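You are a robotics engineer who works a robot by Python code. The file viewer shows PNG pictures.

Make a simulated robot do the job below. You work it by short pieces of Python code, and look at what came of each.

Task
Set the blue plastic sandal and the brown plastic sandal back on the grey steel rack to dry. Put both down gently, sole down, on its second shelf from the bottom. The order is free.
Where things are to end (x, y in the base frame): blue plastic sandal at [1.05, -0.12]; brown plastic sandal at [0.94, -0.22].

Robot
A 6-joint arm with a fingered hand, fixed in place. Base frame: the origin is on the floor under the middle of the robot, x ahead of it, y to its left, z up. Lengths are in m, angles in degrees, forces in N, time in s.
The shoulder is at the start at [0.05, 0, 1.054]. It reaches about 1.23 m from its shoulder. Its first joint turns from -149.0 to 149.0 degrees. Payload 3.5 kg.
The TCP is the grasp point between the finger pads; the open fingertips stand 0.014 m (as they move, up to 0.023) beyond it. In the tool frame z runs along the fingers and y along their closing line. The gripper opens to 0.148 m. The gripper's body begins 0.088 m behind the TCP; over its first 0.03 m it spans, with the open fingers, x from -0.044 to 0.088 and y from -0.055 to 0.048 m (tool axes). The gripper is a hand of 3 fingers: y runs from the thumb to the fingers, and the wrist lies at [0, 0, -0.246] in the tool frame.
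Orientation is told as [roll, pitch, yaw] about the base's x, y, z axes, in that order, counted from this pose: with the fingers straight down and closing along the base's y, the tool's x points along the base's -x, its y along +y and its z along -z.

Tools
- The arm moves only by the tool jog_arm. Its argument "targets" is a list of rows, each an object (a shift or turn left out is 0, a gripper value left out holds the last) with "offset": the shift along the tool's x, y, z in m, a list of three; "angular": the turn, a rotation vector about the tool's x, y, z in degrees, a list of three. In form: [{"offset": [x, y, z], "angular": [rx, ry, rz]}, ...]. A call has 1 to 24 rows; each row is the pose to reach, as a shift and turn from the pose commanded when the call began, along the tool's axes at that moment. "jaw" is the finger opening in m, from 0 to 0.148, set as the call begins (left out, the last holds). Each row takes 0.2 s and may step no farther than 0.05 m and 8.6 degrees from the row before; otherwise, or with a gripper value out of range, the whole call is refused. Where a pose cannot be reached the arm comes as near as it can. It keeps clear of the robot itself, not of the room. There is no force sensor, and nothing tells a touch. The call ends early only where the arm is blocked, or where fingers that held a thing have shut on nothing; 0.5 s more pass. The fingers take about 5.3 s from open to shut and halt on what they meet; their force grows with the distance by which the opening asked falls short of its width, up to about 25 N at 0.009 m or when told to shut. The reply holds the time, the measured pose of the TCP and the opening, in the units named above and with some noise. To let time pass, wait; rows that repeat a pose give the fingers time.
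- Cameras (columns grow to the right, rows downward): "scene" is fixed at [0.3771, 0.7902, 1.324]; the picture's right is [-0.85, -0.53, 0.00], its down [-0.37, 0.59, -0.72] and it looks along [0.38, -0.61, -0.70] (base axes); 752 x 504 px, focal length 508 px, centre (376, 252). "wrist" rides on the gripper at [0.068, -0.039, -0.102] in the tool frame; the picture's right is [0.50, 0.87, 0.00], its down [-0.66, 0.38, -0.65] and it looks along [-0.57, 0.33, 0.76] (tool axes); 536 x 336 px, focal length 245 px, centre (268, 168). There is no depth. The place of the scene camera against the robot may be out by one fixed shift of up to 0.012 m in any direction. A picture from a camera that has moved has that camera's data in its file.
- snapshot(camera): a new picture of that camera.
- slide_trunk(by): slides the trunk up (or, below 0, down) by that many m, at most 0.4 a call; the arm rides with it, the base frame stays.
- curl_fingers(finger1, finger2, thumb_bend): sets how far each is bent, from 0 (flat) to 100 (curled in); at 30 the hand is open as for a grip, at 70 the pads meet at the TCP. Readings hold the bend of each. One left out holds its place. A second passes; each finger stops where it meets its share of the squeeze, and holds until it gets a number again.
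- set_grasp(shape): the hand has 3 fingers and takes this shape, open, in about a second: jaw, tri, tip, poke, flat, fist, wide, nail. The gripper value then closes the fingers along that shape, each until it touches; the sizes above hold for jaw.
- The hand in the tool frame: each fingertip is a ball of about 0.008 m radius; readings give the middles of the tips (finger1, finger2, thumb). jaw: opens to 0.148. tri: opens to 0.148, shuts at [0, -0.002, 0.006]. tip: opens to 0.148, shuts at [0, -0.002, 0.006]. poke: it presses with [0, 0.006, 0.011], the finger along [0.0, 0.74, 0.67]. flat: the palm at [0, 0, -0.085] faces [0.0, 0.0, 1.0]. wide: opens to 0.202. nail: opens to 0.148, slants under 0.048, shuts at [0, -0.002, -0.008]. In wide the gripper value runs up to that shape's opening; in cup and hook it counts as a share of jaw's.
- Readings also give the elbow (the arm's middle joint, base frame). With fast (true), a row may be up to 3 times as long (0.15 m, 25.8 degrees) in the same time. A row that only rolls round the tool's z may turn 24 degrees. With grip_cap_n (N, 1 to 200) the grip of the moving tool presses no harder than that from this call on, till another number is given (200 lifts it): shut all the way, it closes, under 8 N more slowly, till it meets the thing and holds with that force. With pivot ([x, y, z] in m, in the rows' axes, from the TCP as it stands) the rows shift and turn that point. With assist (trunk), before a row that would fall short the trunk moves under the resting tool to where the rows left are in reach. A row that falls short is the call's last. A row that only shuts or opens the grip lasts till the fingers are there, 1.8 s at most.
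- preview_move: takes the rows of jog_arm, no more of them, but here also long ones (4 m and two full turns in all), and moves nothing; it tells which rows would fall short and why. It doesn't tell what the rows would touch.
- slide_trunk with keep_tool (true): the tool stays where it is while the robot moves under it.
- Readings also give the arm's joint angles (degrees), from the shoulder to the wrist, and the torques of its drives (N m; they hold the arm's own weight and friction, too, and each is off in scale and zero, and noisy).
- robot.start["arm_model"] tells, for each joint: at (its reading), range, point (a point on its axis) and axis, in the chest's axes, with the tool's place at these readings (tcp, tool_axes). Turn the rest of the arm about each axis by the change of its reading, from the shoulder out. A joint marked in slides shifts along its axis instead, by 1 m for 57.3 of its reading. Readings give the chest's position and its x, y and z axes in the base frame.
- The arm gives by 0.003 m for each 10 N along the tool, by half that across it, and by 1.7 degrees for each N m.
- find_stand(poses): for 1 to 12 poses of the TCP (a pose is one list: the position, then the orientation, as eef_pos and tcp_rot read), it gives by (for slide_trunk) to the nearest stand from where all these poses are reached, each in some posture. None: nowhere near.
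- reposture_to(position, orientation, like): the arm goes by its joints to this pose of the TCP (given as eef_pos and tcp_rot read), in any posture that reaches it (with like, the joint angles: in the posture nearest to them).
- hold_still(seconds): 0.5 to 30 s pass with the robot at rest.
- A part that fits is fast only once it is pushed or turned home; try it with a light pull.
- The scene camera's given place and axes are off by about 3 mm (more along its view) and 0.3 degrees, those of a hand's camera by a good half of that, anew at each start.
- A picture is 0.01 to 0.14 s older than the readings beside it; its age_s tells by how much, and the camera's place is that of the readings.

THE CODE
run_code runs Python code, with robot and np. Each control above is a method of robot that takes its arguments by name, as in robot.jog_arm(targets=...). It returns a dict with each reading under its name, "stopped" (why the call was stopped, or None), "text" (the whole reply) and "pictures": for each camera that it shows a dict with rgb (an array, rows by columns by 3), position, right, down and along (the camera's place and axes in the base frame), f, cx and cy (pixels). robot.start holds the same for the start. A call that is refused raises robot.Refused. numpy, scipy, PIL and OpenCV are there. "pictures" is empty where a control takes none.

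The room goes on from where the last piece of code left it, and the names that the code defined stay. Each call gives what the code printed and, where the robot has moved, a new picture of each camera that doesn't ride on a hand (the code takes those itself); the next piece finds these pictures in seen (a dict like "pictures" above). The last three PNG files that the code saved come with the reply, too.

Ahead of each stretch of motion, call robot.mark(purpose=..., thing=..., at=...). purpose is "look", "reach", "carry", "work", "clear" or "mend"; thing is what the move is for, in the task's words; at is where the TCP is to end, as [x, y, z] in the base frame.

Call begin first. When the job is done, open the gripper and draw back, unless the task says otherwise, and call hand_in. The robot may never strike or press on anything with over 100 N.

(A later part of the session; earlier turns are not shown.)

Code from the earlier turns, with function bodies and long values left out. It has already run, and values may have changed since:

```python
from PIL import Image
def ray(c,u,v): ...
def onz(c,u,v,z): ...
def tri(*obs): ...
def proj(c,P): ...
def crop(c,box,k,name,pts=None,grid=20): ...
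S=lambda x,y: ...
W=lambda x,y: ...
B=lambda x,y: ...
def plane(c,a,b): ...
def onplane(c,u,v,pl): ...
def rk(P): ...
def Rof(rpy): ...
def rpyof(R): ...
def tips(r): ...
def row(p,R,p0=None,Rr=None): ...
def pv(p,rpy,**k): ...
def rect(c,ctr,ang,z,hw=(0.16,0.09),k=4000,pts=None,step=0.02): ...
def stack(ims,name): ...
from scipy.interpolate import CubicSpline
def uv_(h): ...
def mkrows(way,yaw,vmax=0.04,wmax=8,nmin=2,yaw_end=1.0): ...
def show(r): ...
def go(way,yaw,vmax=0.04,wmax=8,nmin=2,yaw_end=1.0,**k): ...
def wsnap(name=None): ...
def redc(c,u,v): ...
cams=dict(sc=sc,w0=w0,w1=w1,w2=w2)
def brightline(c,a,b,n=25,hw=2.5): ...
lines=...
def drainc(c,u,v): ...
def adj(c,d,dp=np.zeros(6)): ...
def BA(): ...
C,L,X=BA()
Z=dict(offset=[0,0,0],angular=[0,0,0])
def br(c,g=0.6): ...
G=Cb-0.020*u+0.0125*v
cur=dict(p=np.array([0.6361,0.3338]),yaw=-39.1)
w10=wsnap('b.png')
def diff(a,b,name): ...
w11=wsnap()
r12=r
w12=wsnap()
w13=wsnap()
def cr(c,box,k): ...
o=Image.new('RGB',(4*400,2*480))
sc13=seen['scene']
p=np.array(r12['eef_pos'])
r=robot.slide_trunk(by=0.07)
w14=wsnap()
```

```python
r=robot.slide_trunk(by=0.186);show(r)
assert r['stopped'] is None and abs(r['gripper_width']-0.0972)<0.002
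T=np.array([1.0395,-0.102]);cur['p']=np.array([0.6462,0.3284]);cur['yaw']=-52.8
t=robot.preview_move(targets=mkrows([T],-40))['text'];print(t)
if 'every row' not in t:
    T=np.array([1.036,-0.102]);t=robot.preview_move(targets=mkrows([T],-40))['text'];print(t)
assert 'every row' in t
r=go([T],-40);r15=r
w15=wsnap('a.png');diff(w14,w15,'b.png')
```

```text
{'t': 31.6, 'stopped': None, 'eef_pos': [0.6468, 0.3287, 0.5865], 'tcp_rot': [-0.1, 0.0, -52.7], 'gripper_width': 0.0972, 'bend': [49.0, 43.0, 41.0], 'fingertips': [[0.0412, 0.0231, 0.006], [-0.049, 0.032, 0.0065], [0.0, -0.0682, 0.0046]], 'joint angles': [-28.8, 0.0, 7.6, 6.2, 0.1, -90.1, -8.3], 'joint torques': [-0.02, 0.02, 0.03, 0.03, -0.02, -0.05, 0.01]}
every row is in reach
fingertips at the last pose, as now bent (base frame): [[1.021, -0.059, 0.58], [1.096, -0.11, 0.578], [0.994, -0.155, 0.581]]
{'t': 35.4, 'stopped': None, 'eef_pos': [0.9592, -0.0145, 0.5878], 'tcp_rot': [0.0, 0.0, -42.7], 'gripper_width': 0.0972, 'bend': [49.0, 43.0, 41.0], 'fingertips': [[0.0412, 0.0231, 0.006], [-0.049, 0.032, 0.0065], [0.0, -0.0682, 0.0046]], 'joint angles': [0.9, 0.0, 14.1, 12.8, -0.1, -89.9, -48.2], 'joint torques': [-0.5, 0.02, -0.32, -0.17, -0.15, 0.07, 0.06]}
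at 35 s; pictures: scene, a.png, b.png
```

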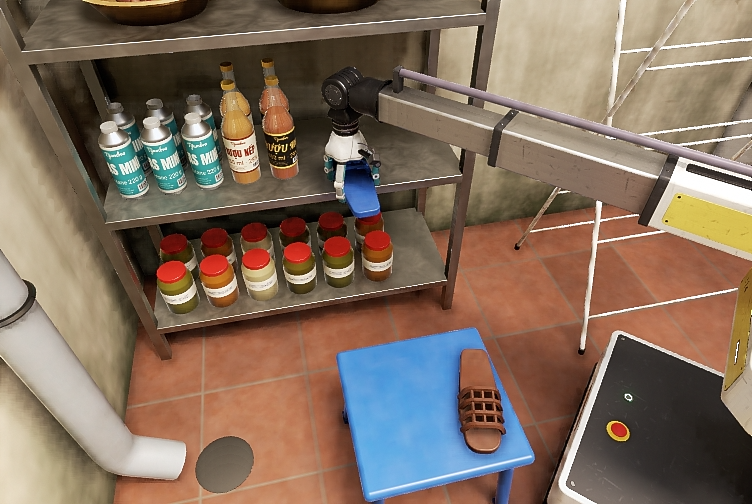

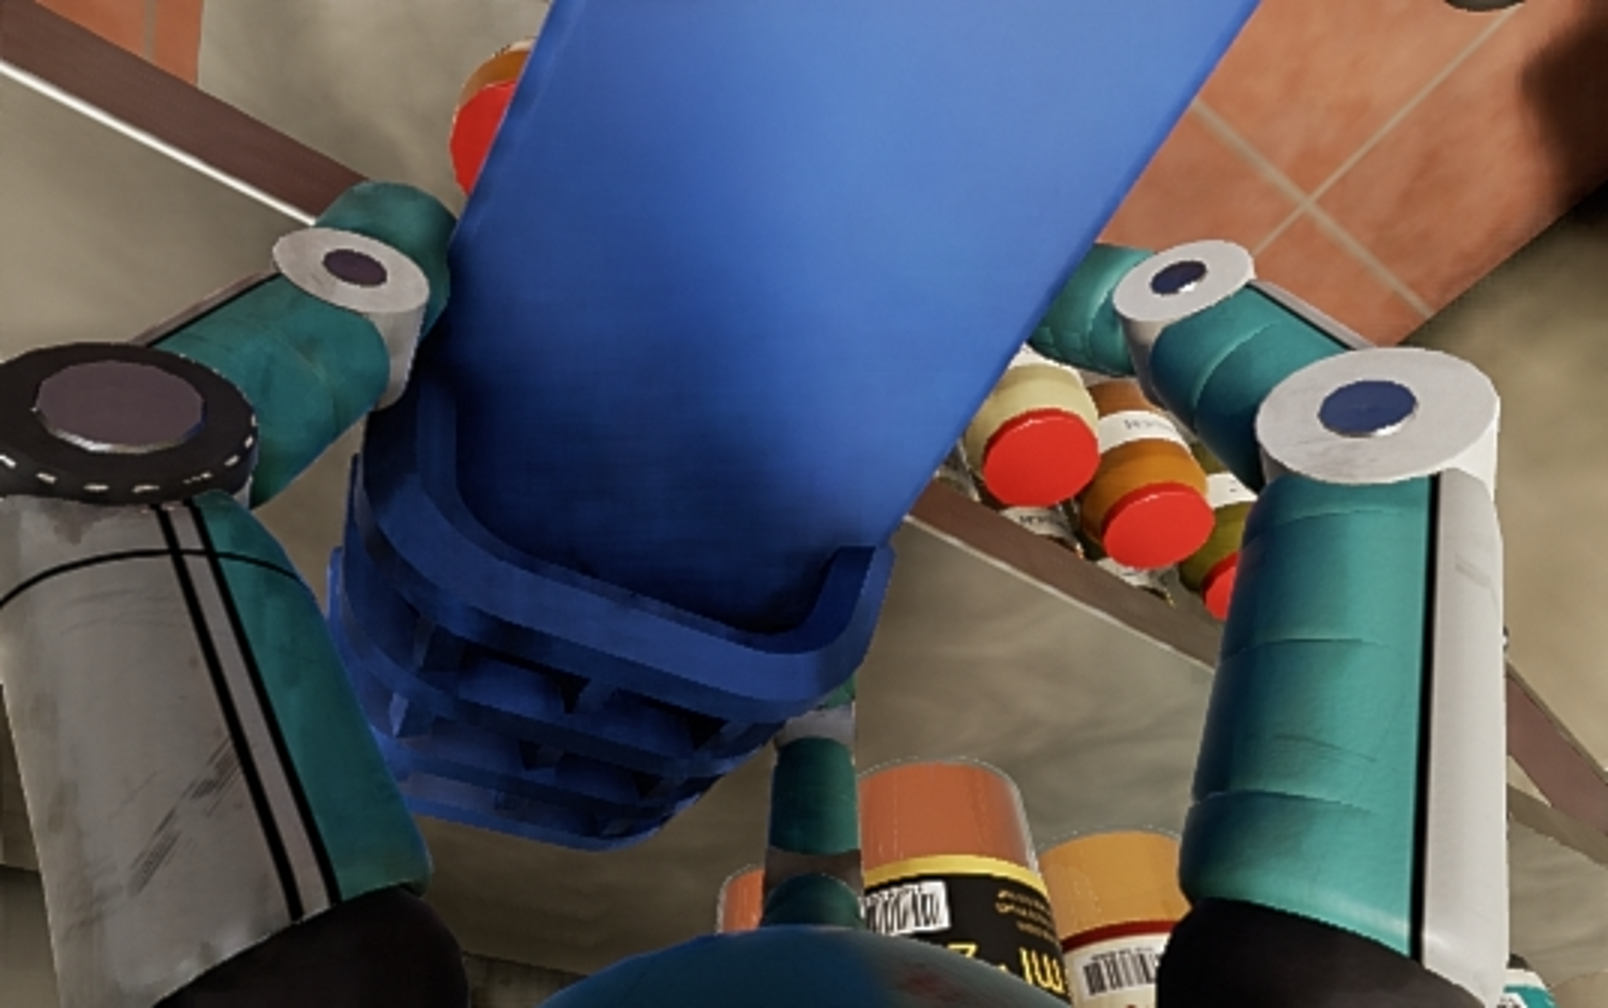

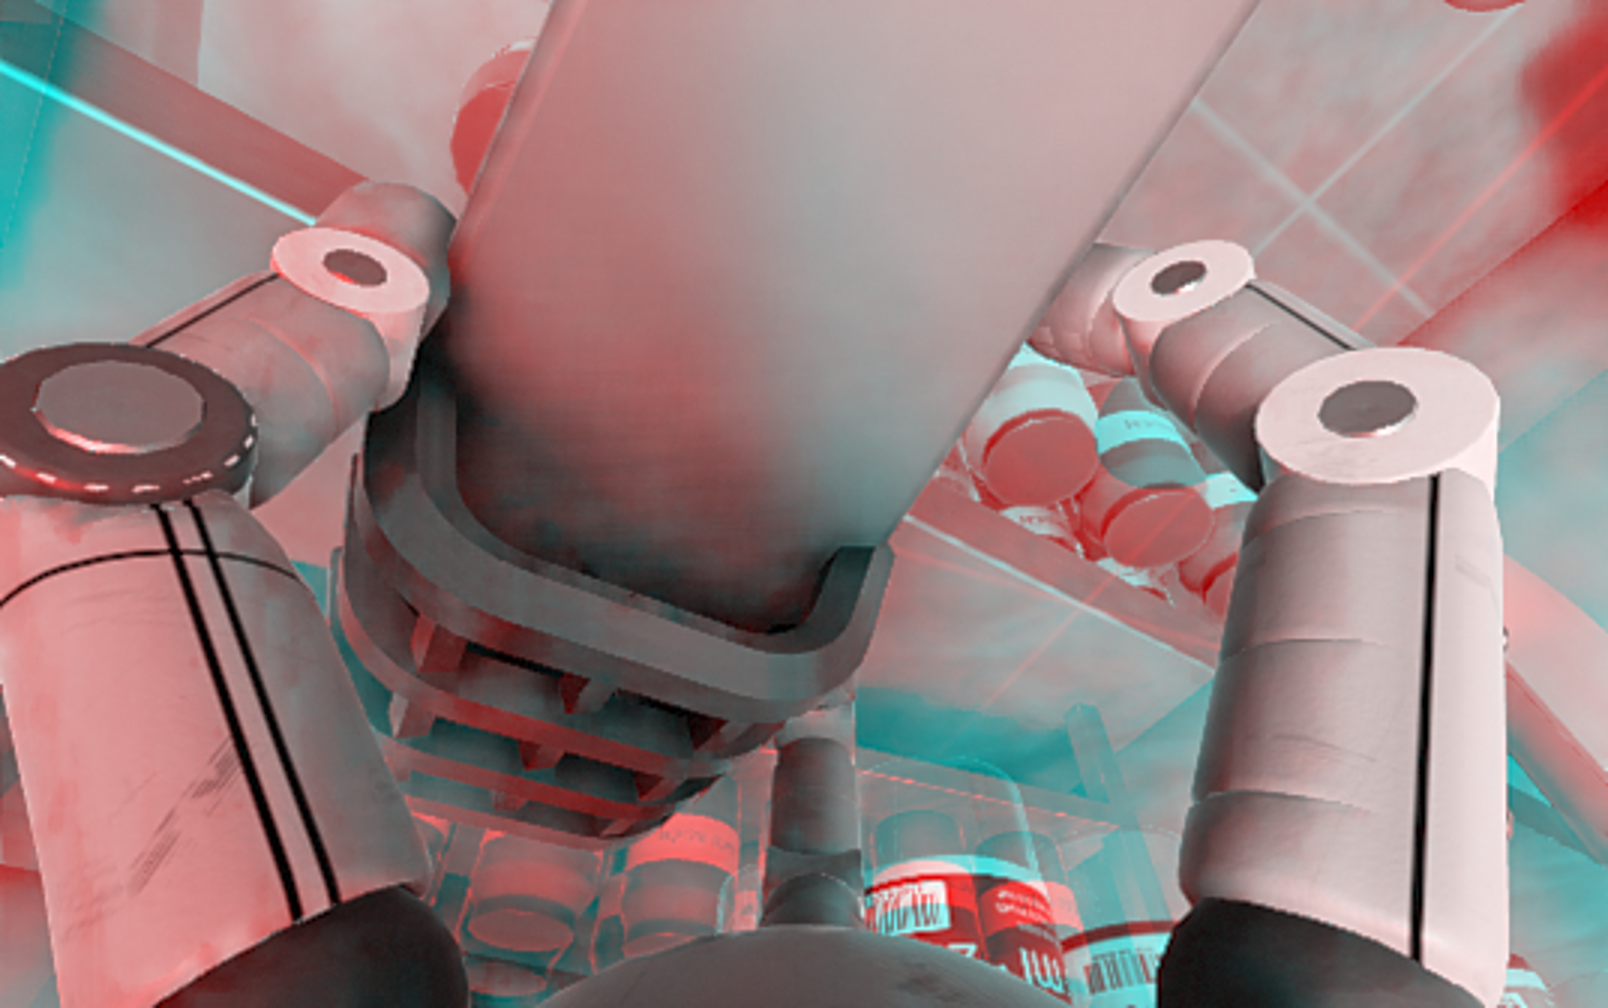

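```python
print(r15['text'])
cams['w15']=w15
lines['s2']['w15']=(brightline(w15,(3,23.5),(100,72))[0],brightline(w15,(307,174),(400,220))[1])
C,L,X=BA()
w16=wsnap();print(w15['position'],w16['position'])
crop(seen['scene'],(280,0,520,230),5,'a.png')
```

```text
t: 35.4
eef_pos: [0.9592, -0.0145, 0.5878]
tcp_rot: [0.0, 0.0, -42.7]
gripper_width: 0.0972
shape: jaw
bend: [49.0, 43.0, 41.0]
fingertips: [[0.0412, 0.0231, 0.006], [-0.049, 0.032, 0.0065], [0.0, -0.0682, 0.0046]]
joint angles: [0.9, 0.0, 14.1, 12.8, -0.1, -89.9, -48.2]
joint torques: [-0.5, 0.02, -0.32, -0.17, -0.15, 0.07, 0.06]
elbow: [0.8597, -0.0154, 0.8321]
out of reach, approached as far as the arm can: row 16 (row 16: the arm can't take that pose from this posture; short by 0.011 m and 0.0 degrees)
joints allow a turn about the tool's z of: [220.0, -120.0]
trunk travel left (down, up): [-0.347, 0.623]
chest position: [0.0012, -0.0003, 0.8327]
chest axes: [[1.0, 0.0, -0.0002], [0.0, 1.0, 0.0], [0.0002, 0.0, 1.0]]
line sd 0.03 [-0.1731  0.3915]
line sd 0.12 [0.2838 1.1181]
cost 12.86873970788832 sc [0.0032 0.0019 0.003 ] [ 0.139  -0.0737 -0.1234] w [0.0007 0.0006 0.0007] [-0.085   0.0237  0.0348]
rack [0.7154 0.7831 0.15   0.5494 0.9496] 44.86690821422413 [0.0026 0.0029 0.0024 0.0017 0.0017]
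{'lid0': array([1.3833, 0.2598, 0.2904]), 'lid1': array([1.3005, 0.1769, 0.2899]), 'lid2': array([1.2187, 0.0933, 0.2907]), 'lid3': array([1.1338, 0.0099, 0.2907]), 'lid4': array([ 1.0508, -0.0732,  0.2915]), 'lid5': array([ 0.9551, -0.1456,  0.3053]), 'drain': array([ 1.009 ,  0.5185, -0.0011]), 'x1': array([ 1.0047,  0.6111, -0.0007]), 'x2': array([1.213 , 0.3998, 0.0012]), 'x3': array([ 1.0009,  0.189 , -0.0003])}
[0.8838 0.0018 0.6896] [0.8838 0.0018 0.6896]
at 35 s; pictures: a.png
```

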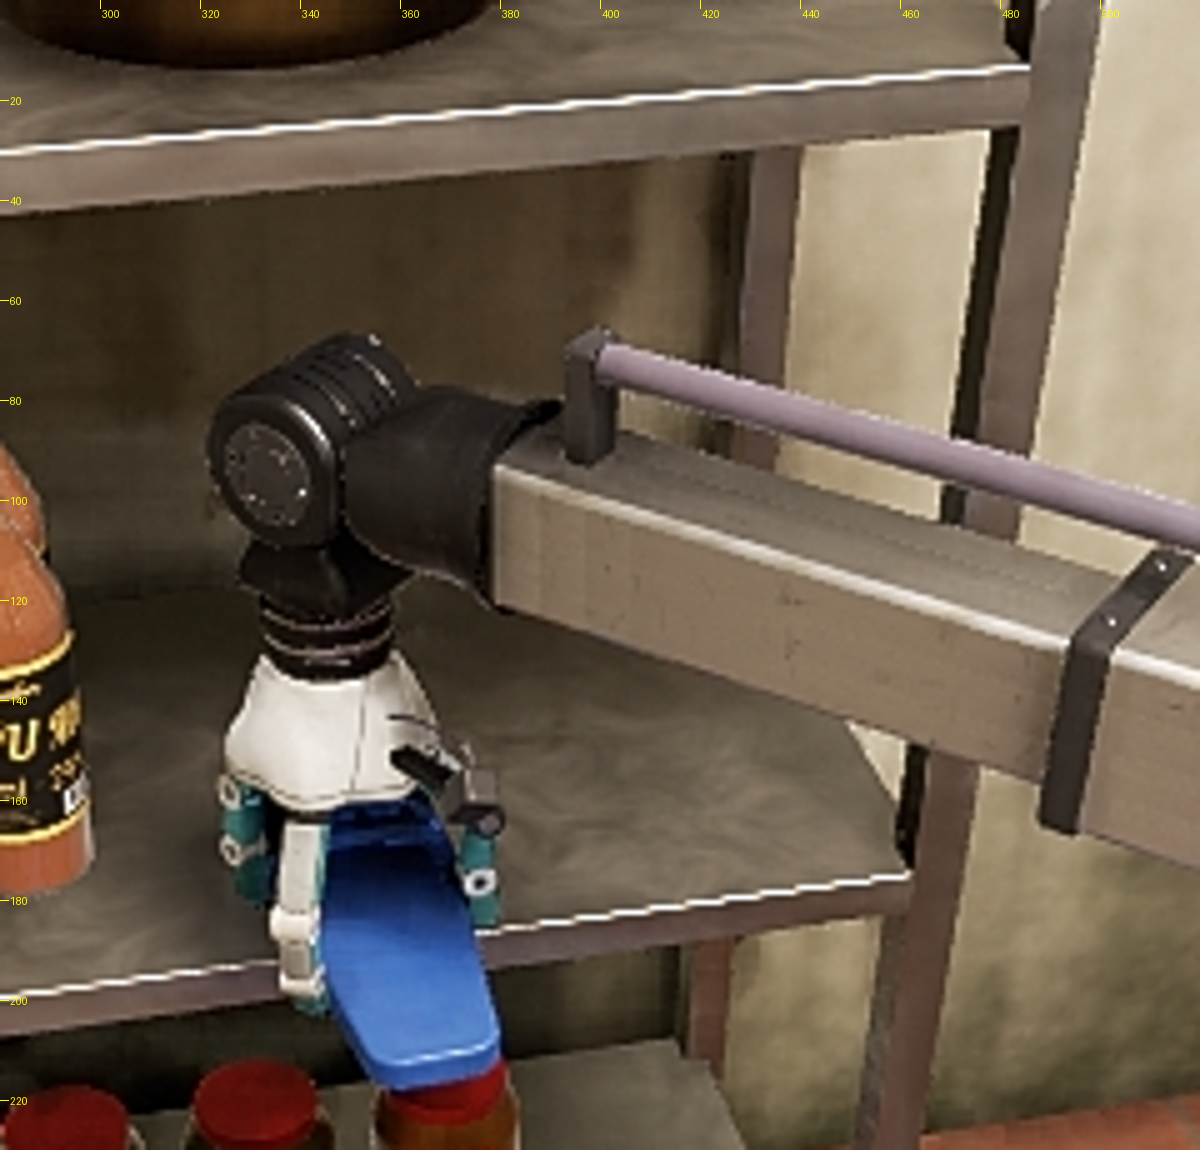

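```python
print(robot.preview_move(targets=[Z])['text']);print(tips(r15))
cur['p']=np.array(r15['eef_pos'][:2]);cur['yaw']=-42.7
for T in ([1.0395,-0.102],[1.042,-0.102],[1.045,-0.102]):
    print(robot.preview_move(targets=mkrows([T],-40,vmax=0.02))['text'])
```

```text
every row is in reach
fingertips at the last pose, as now bent (base frame): [[0.945, 0.029, 0.582], [1.017, -0.026, 0.581], [0.913, -0.066, 0.583]]
[[ 0.9446  0.0304  0.5818]
 [ 1.0169 -0.0242  0.5813]
 [ 0.9129 -0.0646  0.5832]]
every row is in reach
fingertips at the last pose, as now bent (base frame): [[1.023, -0.059, 0.582], [1.098, -0.11, 0.581], [0.996, -0.155, 0.583]]
would fall short: row 10 (row 10: joint 2, 3 at its end (1 is at the shoulder); short by 0.005 m and 0.0 degrees; no clear posture reaches the last pose from here; with assist the robot looks for a place from which the rows are in reach)
fingertips at the last pose, as now bent (base frame): [[1.025, -0.059, 0.582], [1.1, -0.11, 0.581], [0.998, -0.155, 0.583]]
would fall short: row 9, 10 (row 9: joint 2, 3 at its end (1 is at the shoulder); short by 0.007 m and 0.0 degrees; no clear posture reaches the last pose from here; with assist the robot looks for a place from which the rows are in reach)
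fingertips at the last pose, as now bent (base frame): [[1.028, -0.059, 0.582], [1.103, -0.11, 0.581], [1.001, -0.155, 0.583]]
at 35 s; pictures: scene
```

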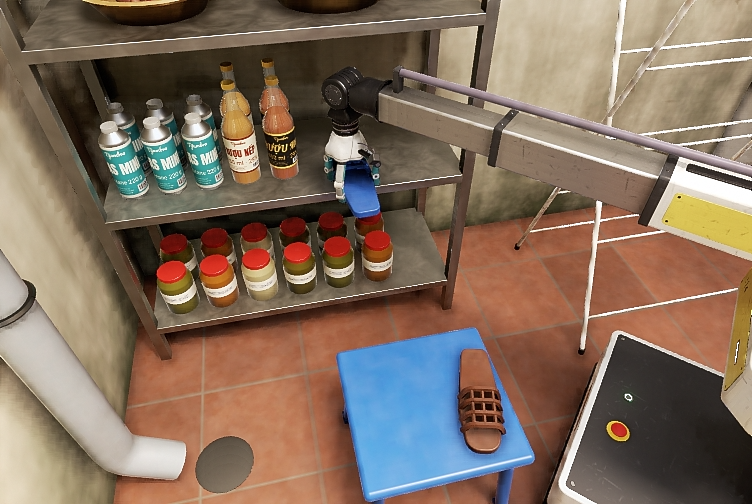

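```python
e=np.array([np.cos(L[1]),np.sin(L[1])]);nin=np.array([e[1],-e[0]]);fp=(np.r_[nin*L[0],0],np.r_[nin,0])
a1=np.radians(-0.9);apl=(np.array([.05,0,0]),np.array([-np.sin(a1),np.cos(a1),0]))
bt=onplane(C['sc'],280+588/5,338/5,apl);lip=onplane(C['sc'],280+600/5,163/5,fp);print(bt,lip)
assert lip[2]-bt[2]>0.007
r=go([[1.038,-0.102]],-40,vmax=0.02);r17=r;print(r['text'].split('elbow')[1])
w17=wsnap('a.png')
```

```text
[ 0.8307 -0.0123  0.9094] [ 0.8907 -0.1229  0.926 ]
{'t': 37.6, 'stopped': None, 'eef_pos': [1.0377, -0.1039, 0.5868], 'tcp_rot': [0.0, -0.2, -40.5], 'gripper_width': 0.0972, 'bend': [49.0, 43.0, 41.0], 'fingertips': [[0.0412, 0.0231, 0.006], [-0.049, 0.032, 0.0065], [0.0, -0.0682, 0.0046]], 'joint angles': [6.0, 0.0, 15.9, 15.7, 0.0, -89.9, -55.6], 'joint torques': [0.11, 0.02, -0.49, -0.16, -0.11, 0.05, 0.01]}
: [0.9369, -0.0934, 0.8333]
joints allow a turn about the tool's z of: [220.0, -110.0]
trunk travel left (down, up): [-0.347, 0.623]
chest position: [0.0013, -0.0003, 0.8327]
chest axes: [[1.0, 0.0, -0.0002], [0.0, 1.0, 0.0], [0.0002, 0.0, 1.0]]
at 38 s; pictures: scene, a.png
```

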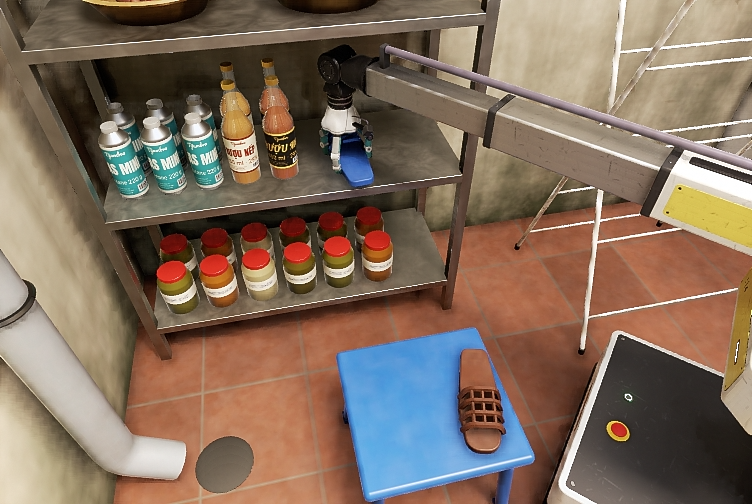

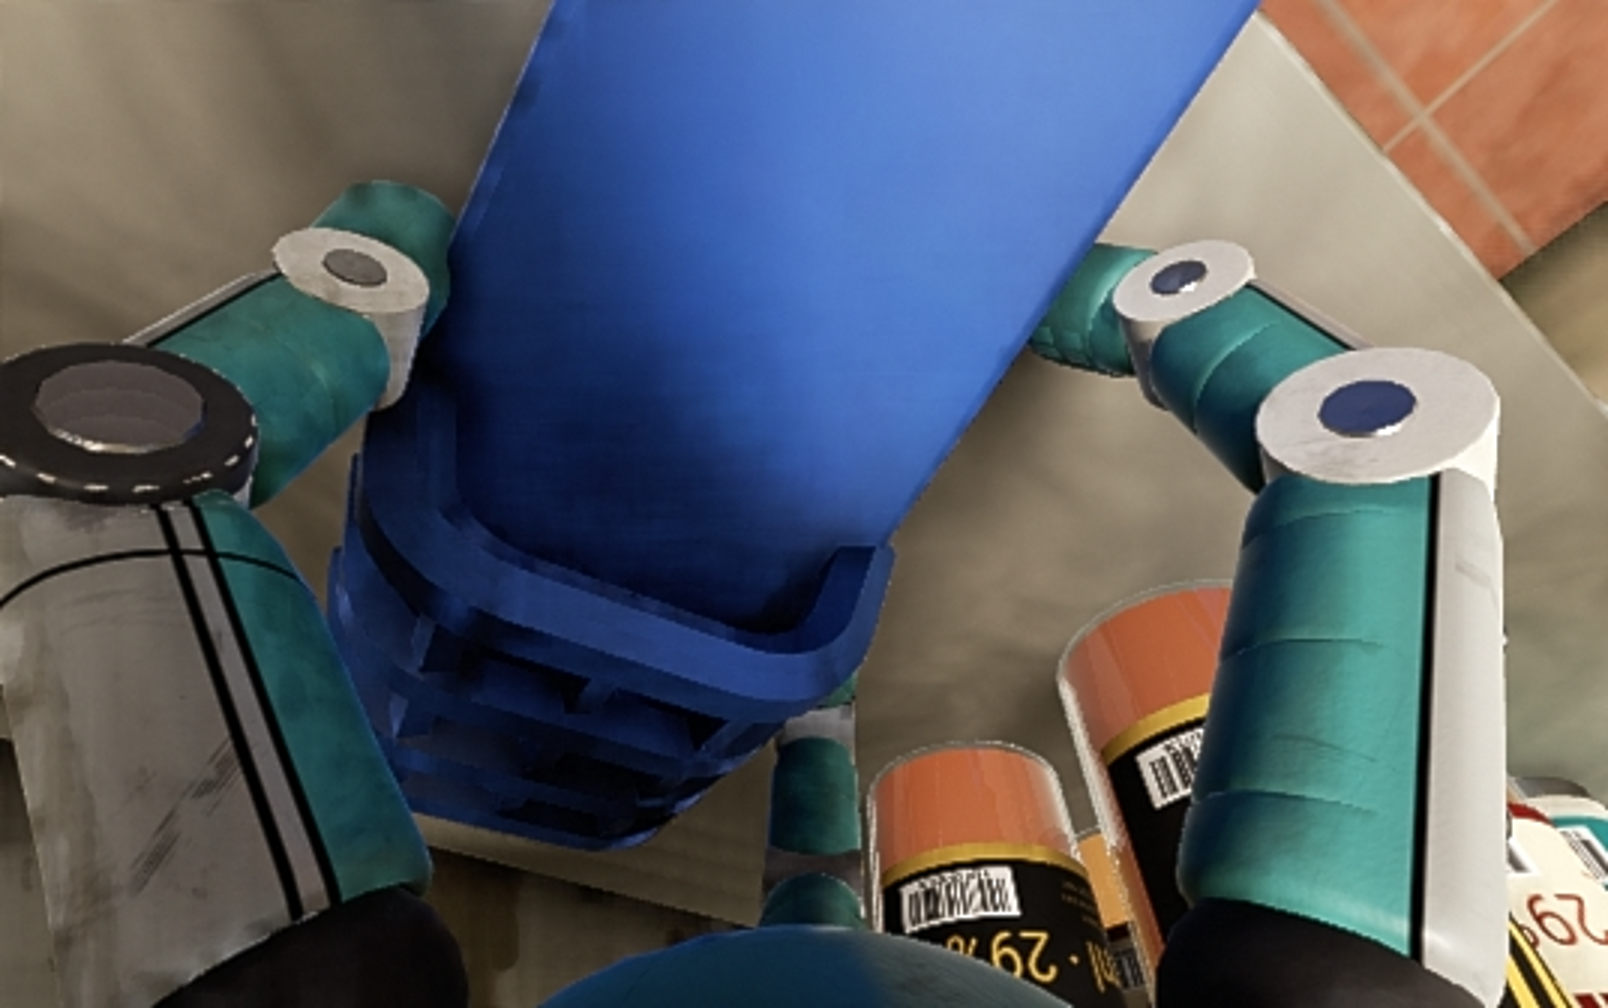

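```python
cams['w17']=w17
lines['s2']['w17']=(np.array([1290,53])/3,np.array([1560,362])/3)
C,L,X=BA()
dz=L[3]+0.0005+0.0145-0.587;print(dz);assert -0.027<dz<-0.018
r=robot.slide_trunk(by=float(dz));show(r);r18=r
w18=wsnap('a.png');diff(w17,w18,'b.png')
```

```text
cost 13.326947253455902 sc [0.0032 0.0019 0.003 ] [ 0.1335 -0.0745 -0.1377] w [0.0008 0.0008 0.0006] [-0.0487  0.0142  0.0365]
rack [0.7165 0.7835 0.1489 0.5487 0.9492] 44.89257686390685 [0.0024 0.0027 0.0019 0.0015 0.0017]
{'lid0': array([1.3835, 0.2598, 0.29  ]), 'lid1': array([1.3007, 0.1768, 0.2895]), 'lid2': array([1.2189, 0.0932, 0.2903]), 'lid3': array([1.1339, 0.0097, 0.2903]), 'lid4': array([ 1.051 , -0.0734,  0.2911]), 'lid5': array([ 0.9556, -0.1464,  0.3043]), 'drain': array([ 1.0087,  0.5186, -0.0012]), 'x1': array([ 1.0044,  0.6111, -0.0008]), 'x2': array([1.2127, 0.3999, 0.001 ]), 'x3': array([ 1.0007,  0.1889, -0.0003])}
-0.02327237073644406
{'t': 38.6, 'stopped': None, 'eef_pos': [1.0362, -0.105, 0.5657], 'tcp_rot': [0.3, -0.4, -40.1], 'gripper_width': 0.0955, 'bend': [50.0, 42.0, 42.0], 'fingertips': [[0.0366, 0.0242, 0.0046], [-0.0492, 0.0328, 0.007], [0.0004, -0.0672, 0.0051]], 'joint angles': [6.0, 0.0, 15.9, 15.7, 0.0, -89.5, -56.0], 'joint torques': [-2.11, 0.02, 0.53, 0.58, 0.4, -0.13, -0.16]}
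at 39 s; pictures: scene, a.png, b.png
```

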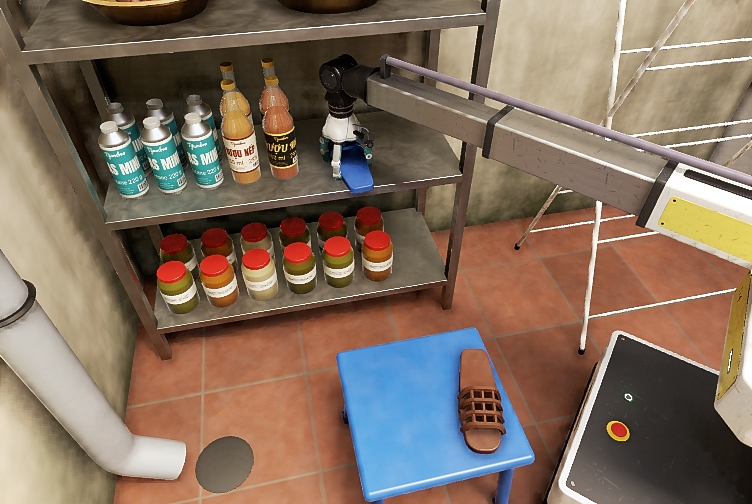

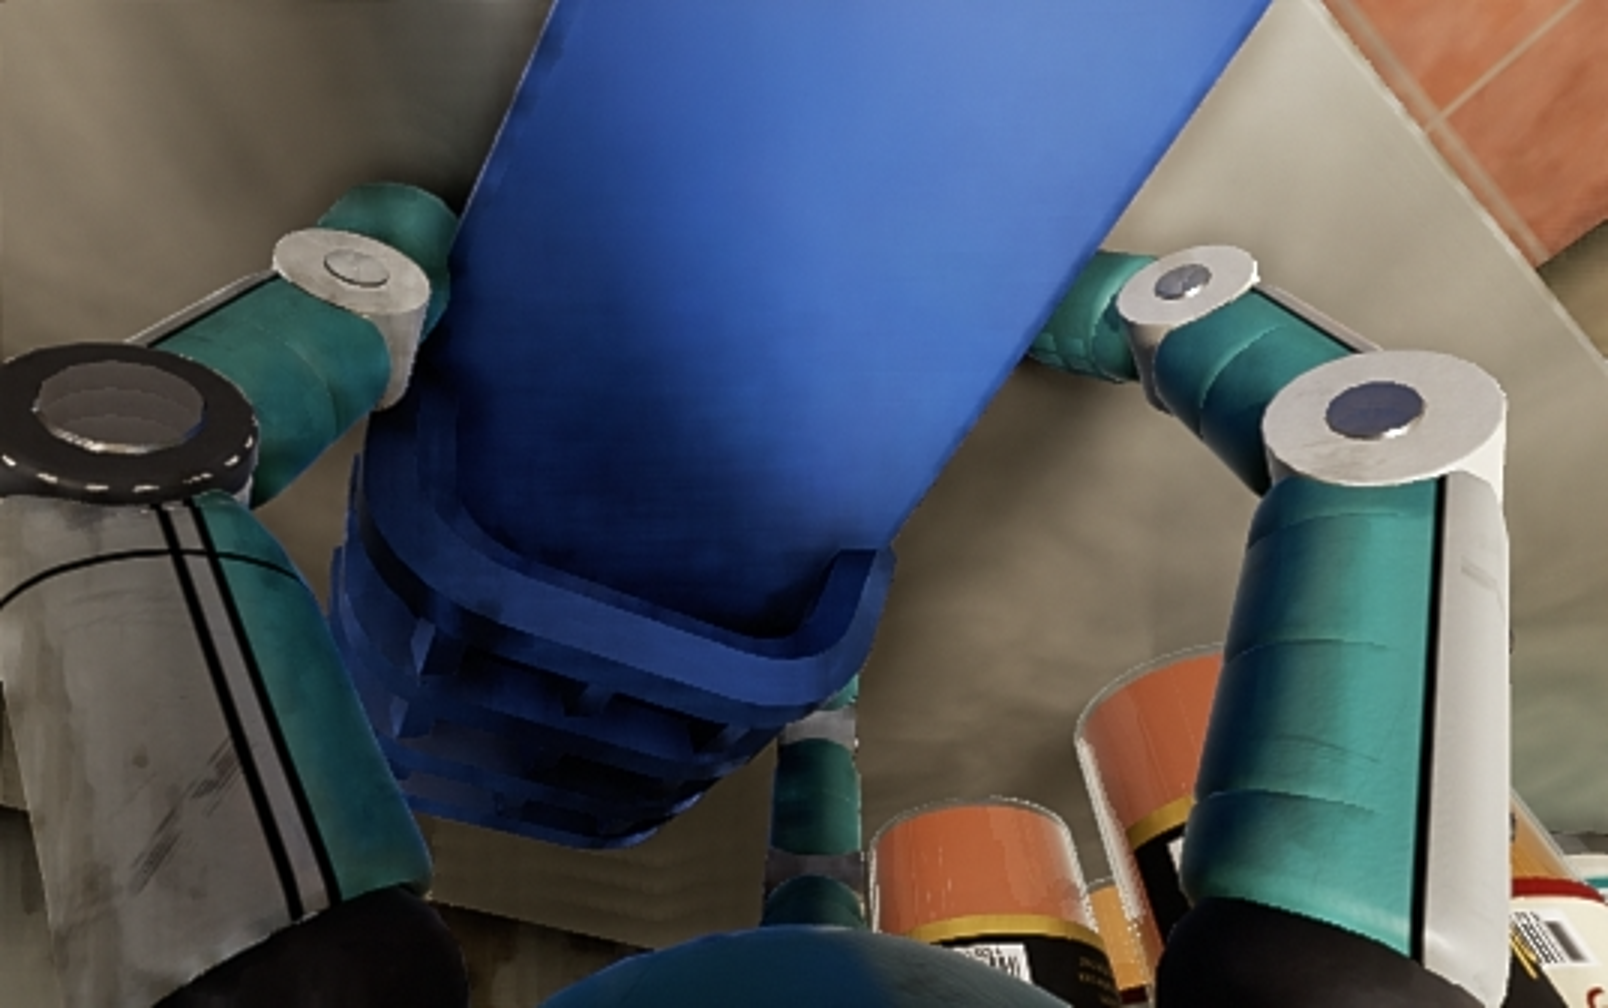

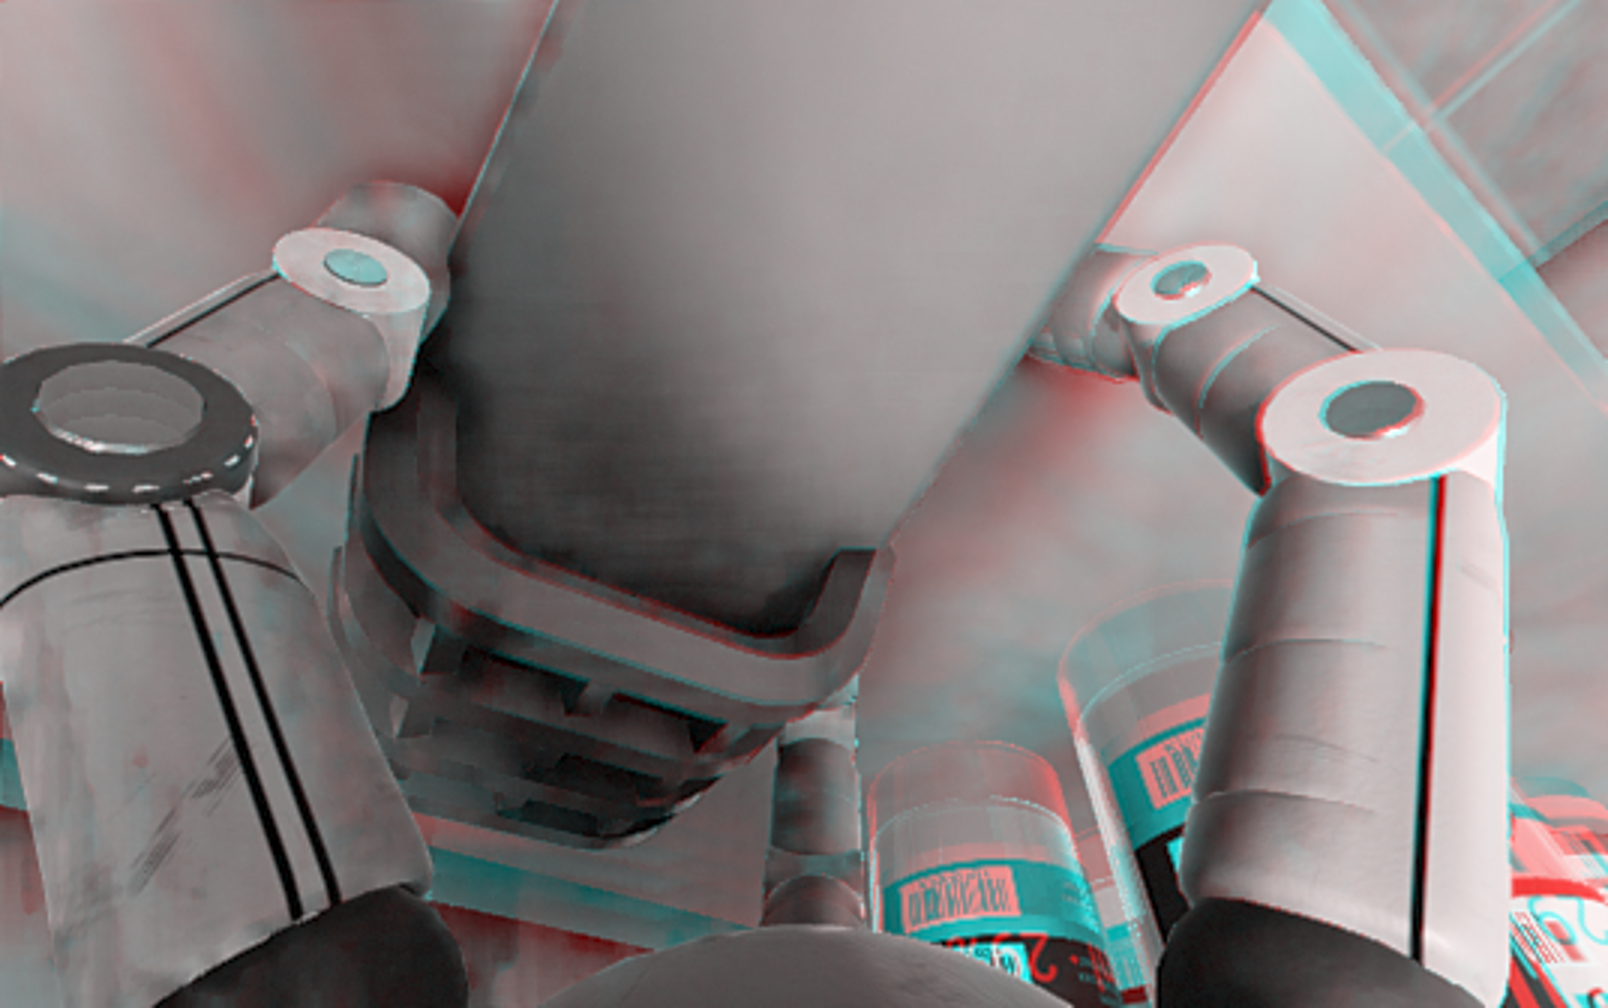

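```python
sc18=seen['scene']
robot.mark(purpose='clear',thing='blue plastic sandal',at=[1.037,-0.104,0.582])
r=robot.jog_arm(targets=[Z],jaw=0.148);show(r)
r=robot.slide_trunk(by=0.018);show(r);r19=r
w19=wsnap('a.png')
p=np.array(r['eef_pos'])
rect(br(adj(w19,X[6:12])),p,r['tcp_rot'][2],0.568,k=3500,hw=(.17,.09),pts=tips(r)).save('b.png')
rect(adj(sc18,X[:6]),(0.496,0.173),119.3,0.318).save('c.png')
```

```text
{'t': 40.6, 'stopped': None, 'eef_pos': [1.037, -0.1037, 0.5622], 'tcp_rot': [0.1, 0.0, -40.0], 'gripper_width': 0.1473, 'bend': [29.0, 30.0, 28.0], 'fingertips': [[0.0725, 0.0406, 0.0053], [-0.0701, 0.0412, 0.0054], [-0.0001, -0.0816, 0.0058]], 'joint angles': [6.0, 0.0, 15.9, 15.7, 0.0, -90.0, -55.9], 'joint torques': [-0.1, 0.02, -0.34, -0.24, 0.02, -0.05, 0.01]}
{'t': 41.5, 'stopped': None, 'eef_pos': [1.038, -0.1037, 0.5819], 'tcp_rot': [0.1, 0.1, -40.0], 'gripper_width': 0.1463, 'bend': [30.0, 30.0, 31.0], 'fingertips': [[0.0725, 0.0406, 0.0053], [-0.0701, 0.0412, 0.0054], [0.0009, -0.0824, 0.0045]], 'joint angles': [6.0, 0.0, 15.9, 15.7, 0.0, -90.1, -55.9], 'joint torques': [0.04, 0.02, -0.12, -0.25, -0.01, -0.03, 0.01]}
at 42 s; pictures: scene, a.png, b.png, c.png
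```

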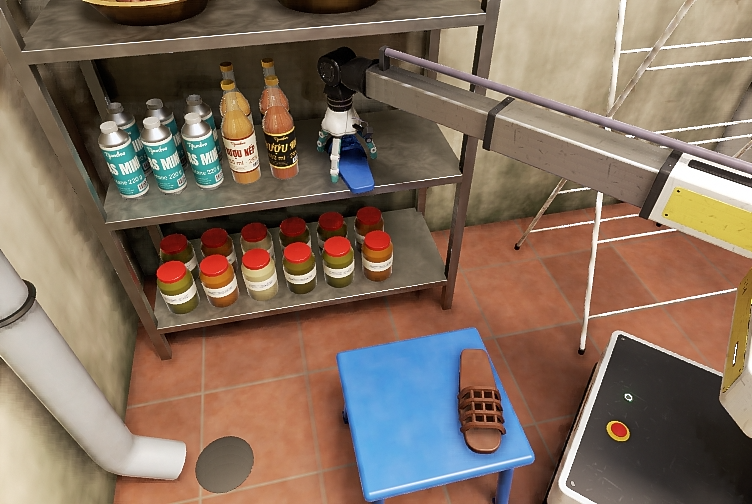

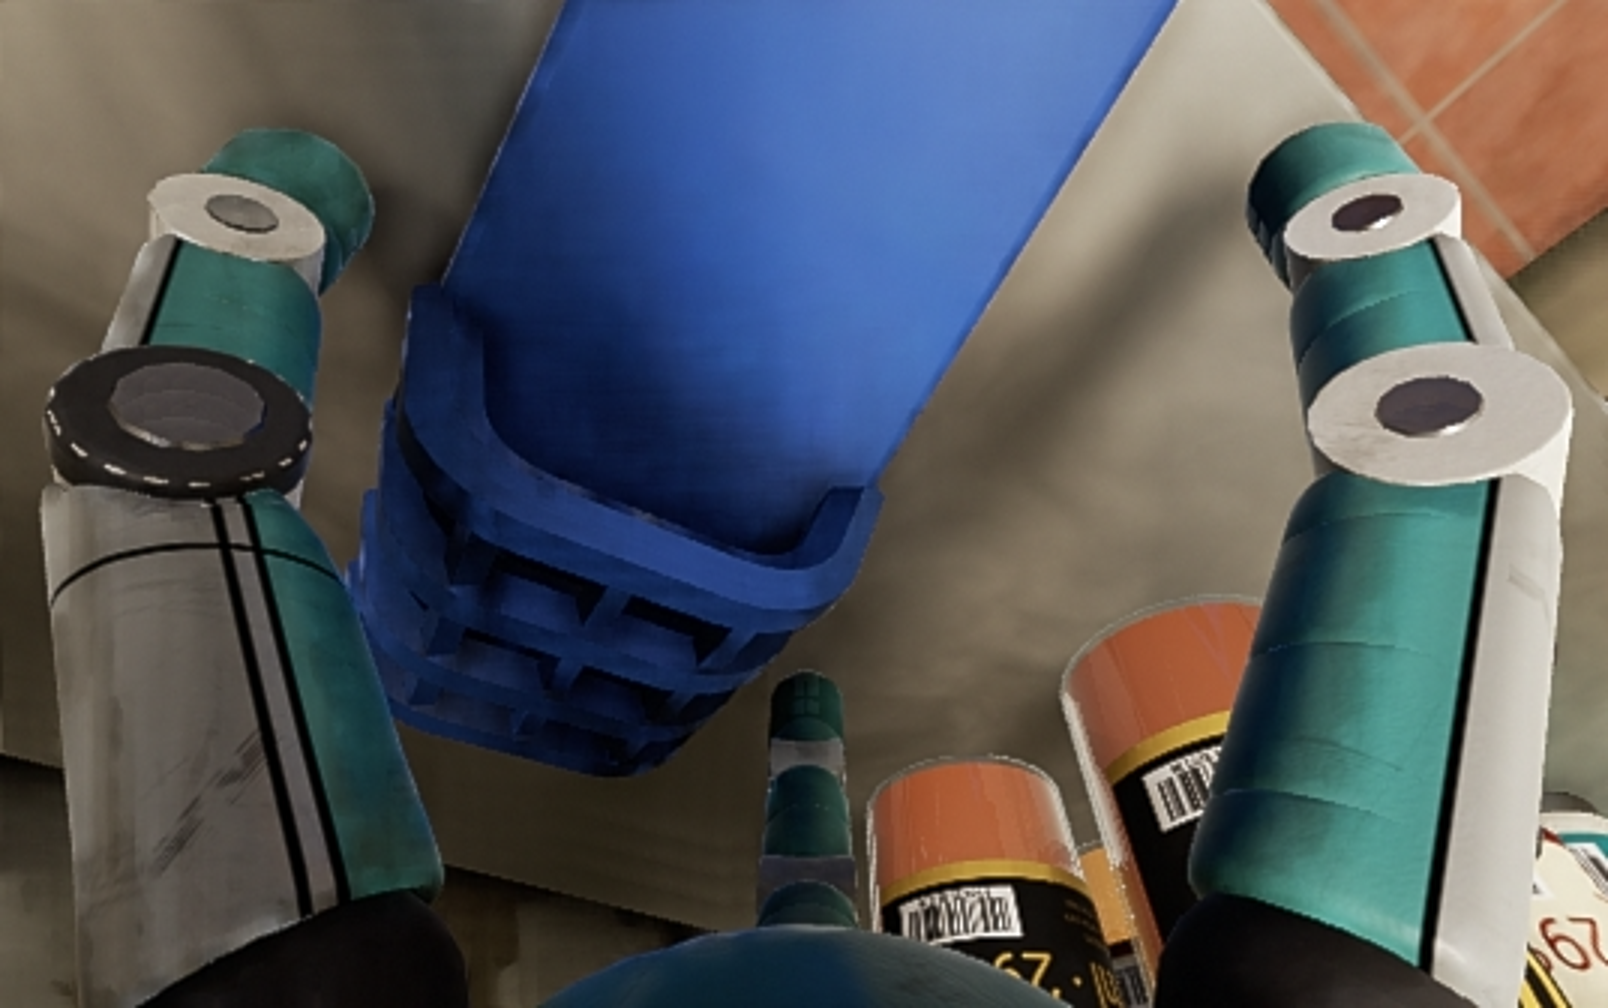

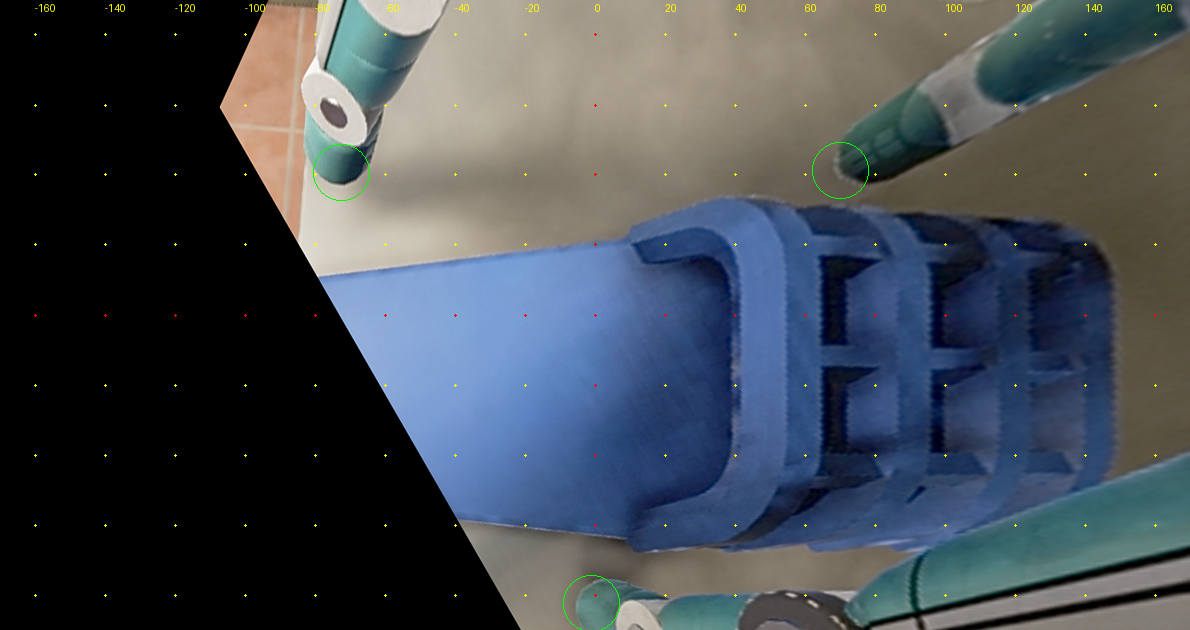

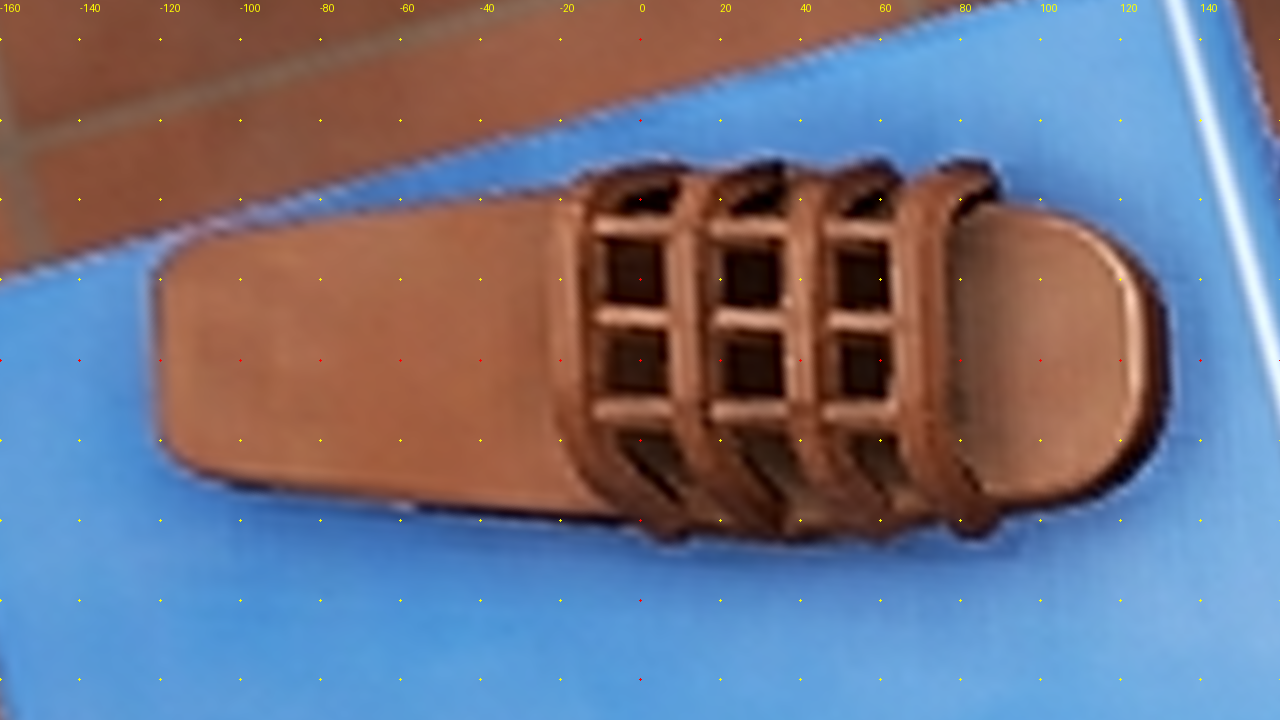

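```python
def mkrows(way,yaw,vmax=0.04,wmax=8,nmin=2,yaw_end=1.0,rmax=0.019):
    P=np.array([cur['p']]+[np.array(x,float) for x in way]);d=np.r_[0,np.cumsum(np.linalg.norm(np.diff(P,axis=0),axis=1)+1e-9)]
    sp=CubicSpline(d/d[-1],P,bc_type='natural');ss=np.linspace(0,1,201);Q=sp(ss);rad=np.linalg.norm(Q-[.05,0],axis=1)
    cost=np.r_[0,np.cumsum(np.maximum.reduce([np.linalg.norm(np.diff(Q,axis=0),axis=1)/vmax,np.abs(np.diff(rad))/rmax,np.full(200,abs(yaw-cur['yaw'])/wmax/yaw_end/200+1e-9)]))]
    m=max(nmin,int(np.ceil(cost[-1])));vel=np.convolve(np.ones(m),np.ones(3));assert len(vel)<=24,len(vel)
    S_=np.interp(np.cumsum(vel)/vel.sum()*cost[-1],cost,ss)
    Rr=Rof([0,0,cur['yaw']]);p0=np.r_[cur['p'],0]
    return [row(np.r_[sp(t),0],Rof([0,0,cur['yaw']+(yaw-cur['yaw'])*min(1,t/yaw_end)]),p0,Rr) for t in S_]
def go(way,yaw,vmax=0.04,wmax=8,nmin=1,yaw_end=1.0,**k):
    r=robot.jog_arm(targets=mkrows(way,yaw,vmax,wmax,nmin,yaw_end),**k);show(r)
    cur['p']=np.array(r['eef_pos'][:2]);cur['yaw']=r['tcp_rot'][2]
    assert r['stopped'] is None and np.linalg.norm(cur['p']-way[-1])<0.006,r['text']
    return r
u,v=uv_(119.3);Cr=np.array([0.496,0.173])+0.002*u+0.002*v;hr=-60.5
u,v=uv_(hr);G=Cr+0.021*u+0.0135*v;print(Cr,G)
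cur=dict(p=np.array([1.0375,-0.1037]),yaw=-40.0)
ub,vb=uv_(-40);out=cur['p']-0.22*ub
robot.mark(purpose='clear',thing='blue plastic sandal',at=[float(out[0]),float(out[1]),0.582])
r=go([out],-40)
w20=wsnap('a.png')
robot.mark(purpose='reach',thing='brown plastic sandal',at=[float(G[0]),float(G[1]),0.315])
r=go([G],hr-5)
r=robot.slide_trunk(by=float(0.385-r['eef_pos'][2]));show(r);r21=r
w21=wsnap('b.png')
rect(br(adj(w21,X[6:12]),.7),Cr,hr,0.318,k=3500,hw=(.17,.09),pts=tips(r)).save('c.png')
```

```text
[0.4933 0.1738] [0.5154 0.1621]
{'t': 44.3, 'stopped': None, 'eef_pos': [0.8686, 0.0395, 0.5816], 'tcp_rot': [0.1, 0.0, -40.0], 'gripper_width': 0.1463, 'bend': [30.0, 30.0, 31.0], 'fingertips': [[0.0725, 0.0406, 0.0053], [-0.0701, 0.0412, 0.0054], [0.0009, -0.0824, 0.0045]], 'joint angles': [-2.7, 0.0, 11.0, 10.8, 0.0, -90.0, -47.2], 'joint torques': [0.37, 0.02, -0.68, -0.48, 0.08, -0.14, 0.01]}
{'t': 48.8, 'stopped': None, 'eef_pos': [0.5145, 0.1619, 0.5815], 'tcp_rot': [0.2, -0.3, -65.3], 'gripper_width': 0.1463, 'bend': [30.0, 30.0, 31.0], 'fingertips': [[0.0725, 0.0406, 0.0053], [-0.0701, 0.0412, 0.0054], [0.0009, -0.0824, 0.0045]], 'joint angles': [-19.3, 0.0, 1.5, 1.4, -0.2, -89.7, -5.4], 'joint torques': [-0.48, 0.02, 0.14, 0.24, 0.12, -0.12, 0.06]}
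{'t': 51.4, 'stopped': None, 'eef_pos': [0.5138, 0.1611, 0.3842], 'tcp_rot': [0.2, -0.2, -65.3], 'gripper_width': 0.1463, 'bend': [30.0, 30.0, 31.0], 'fingertips': [[0.0725, 0.0406, 0.0053], [-0.0701, 0.0412, 0.0054], [0.0009, -0.0824, 0.0045]], 'joint angles': [-19.2, 0.0, 1.6, 1.4, -0.2, -89.8, -5.5], 'joint torques': [0.43, 0.02, 0.11, 0.0, 0.04, -0.04, -0.01]}
at 51 s; pictures: scene, a.png, b.png, c.png
```

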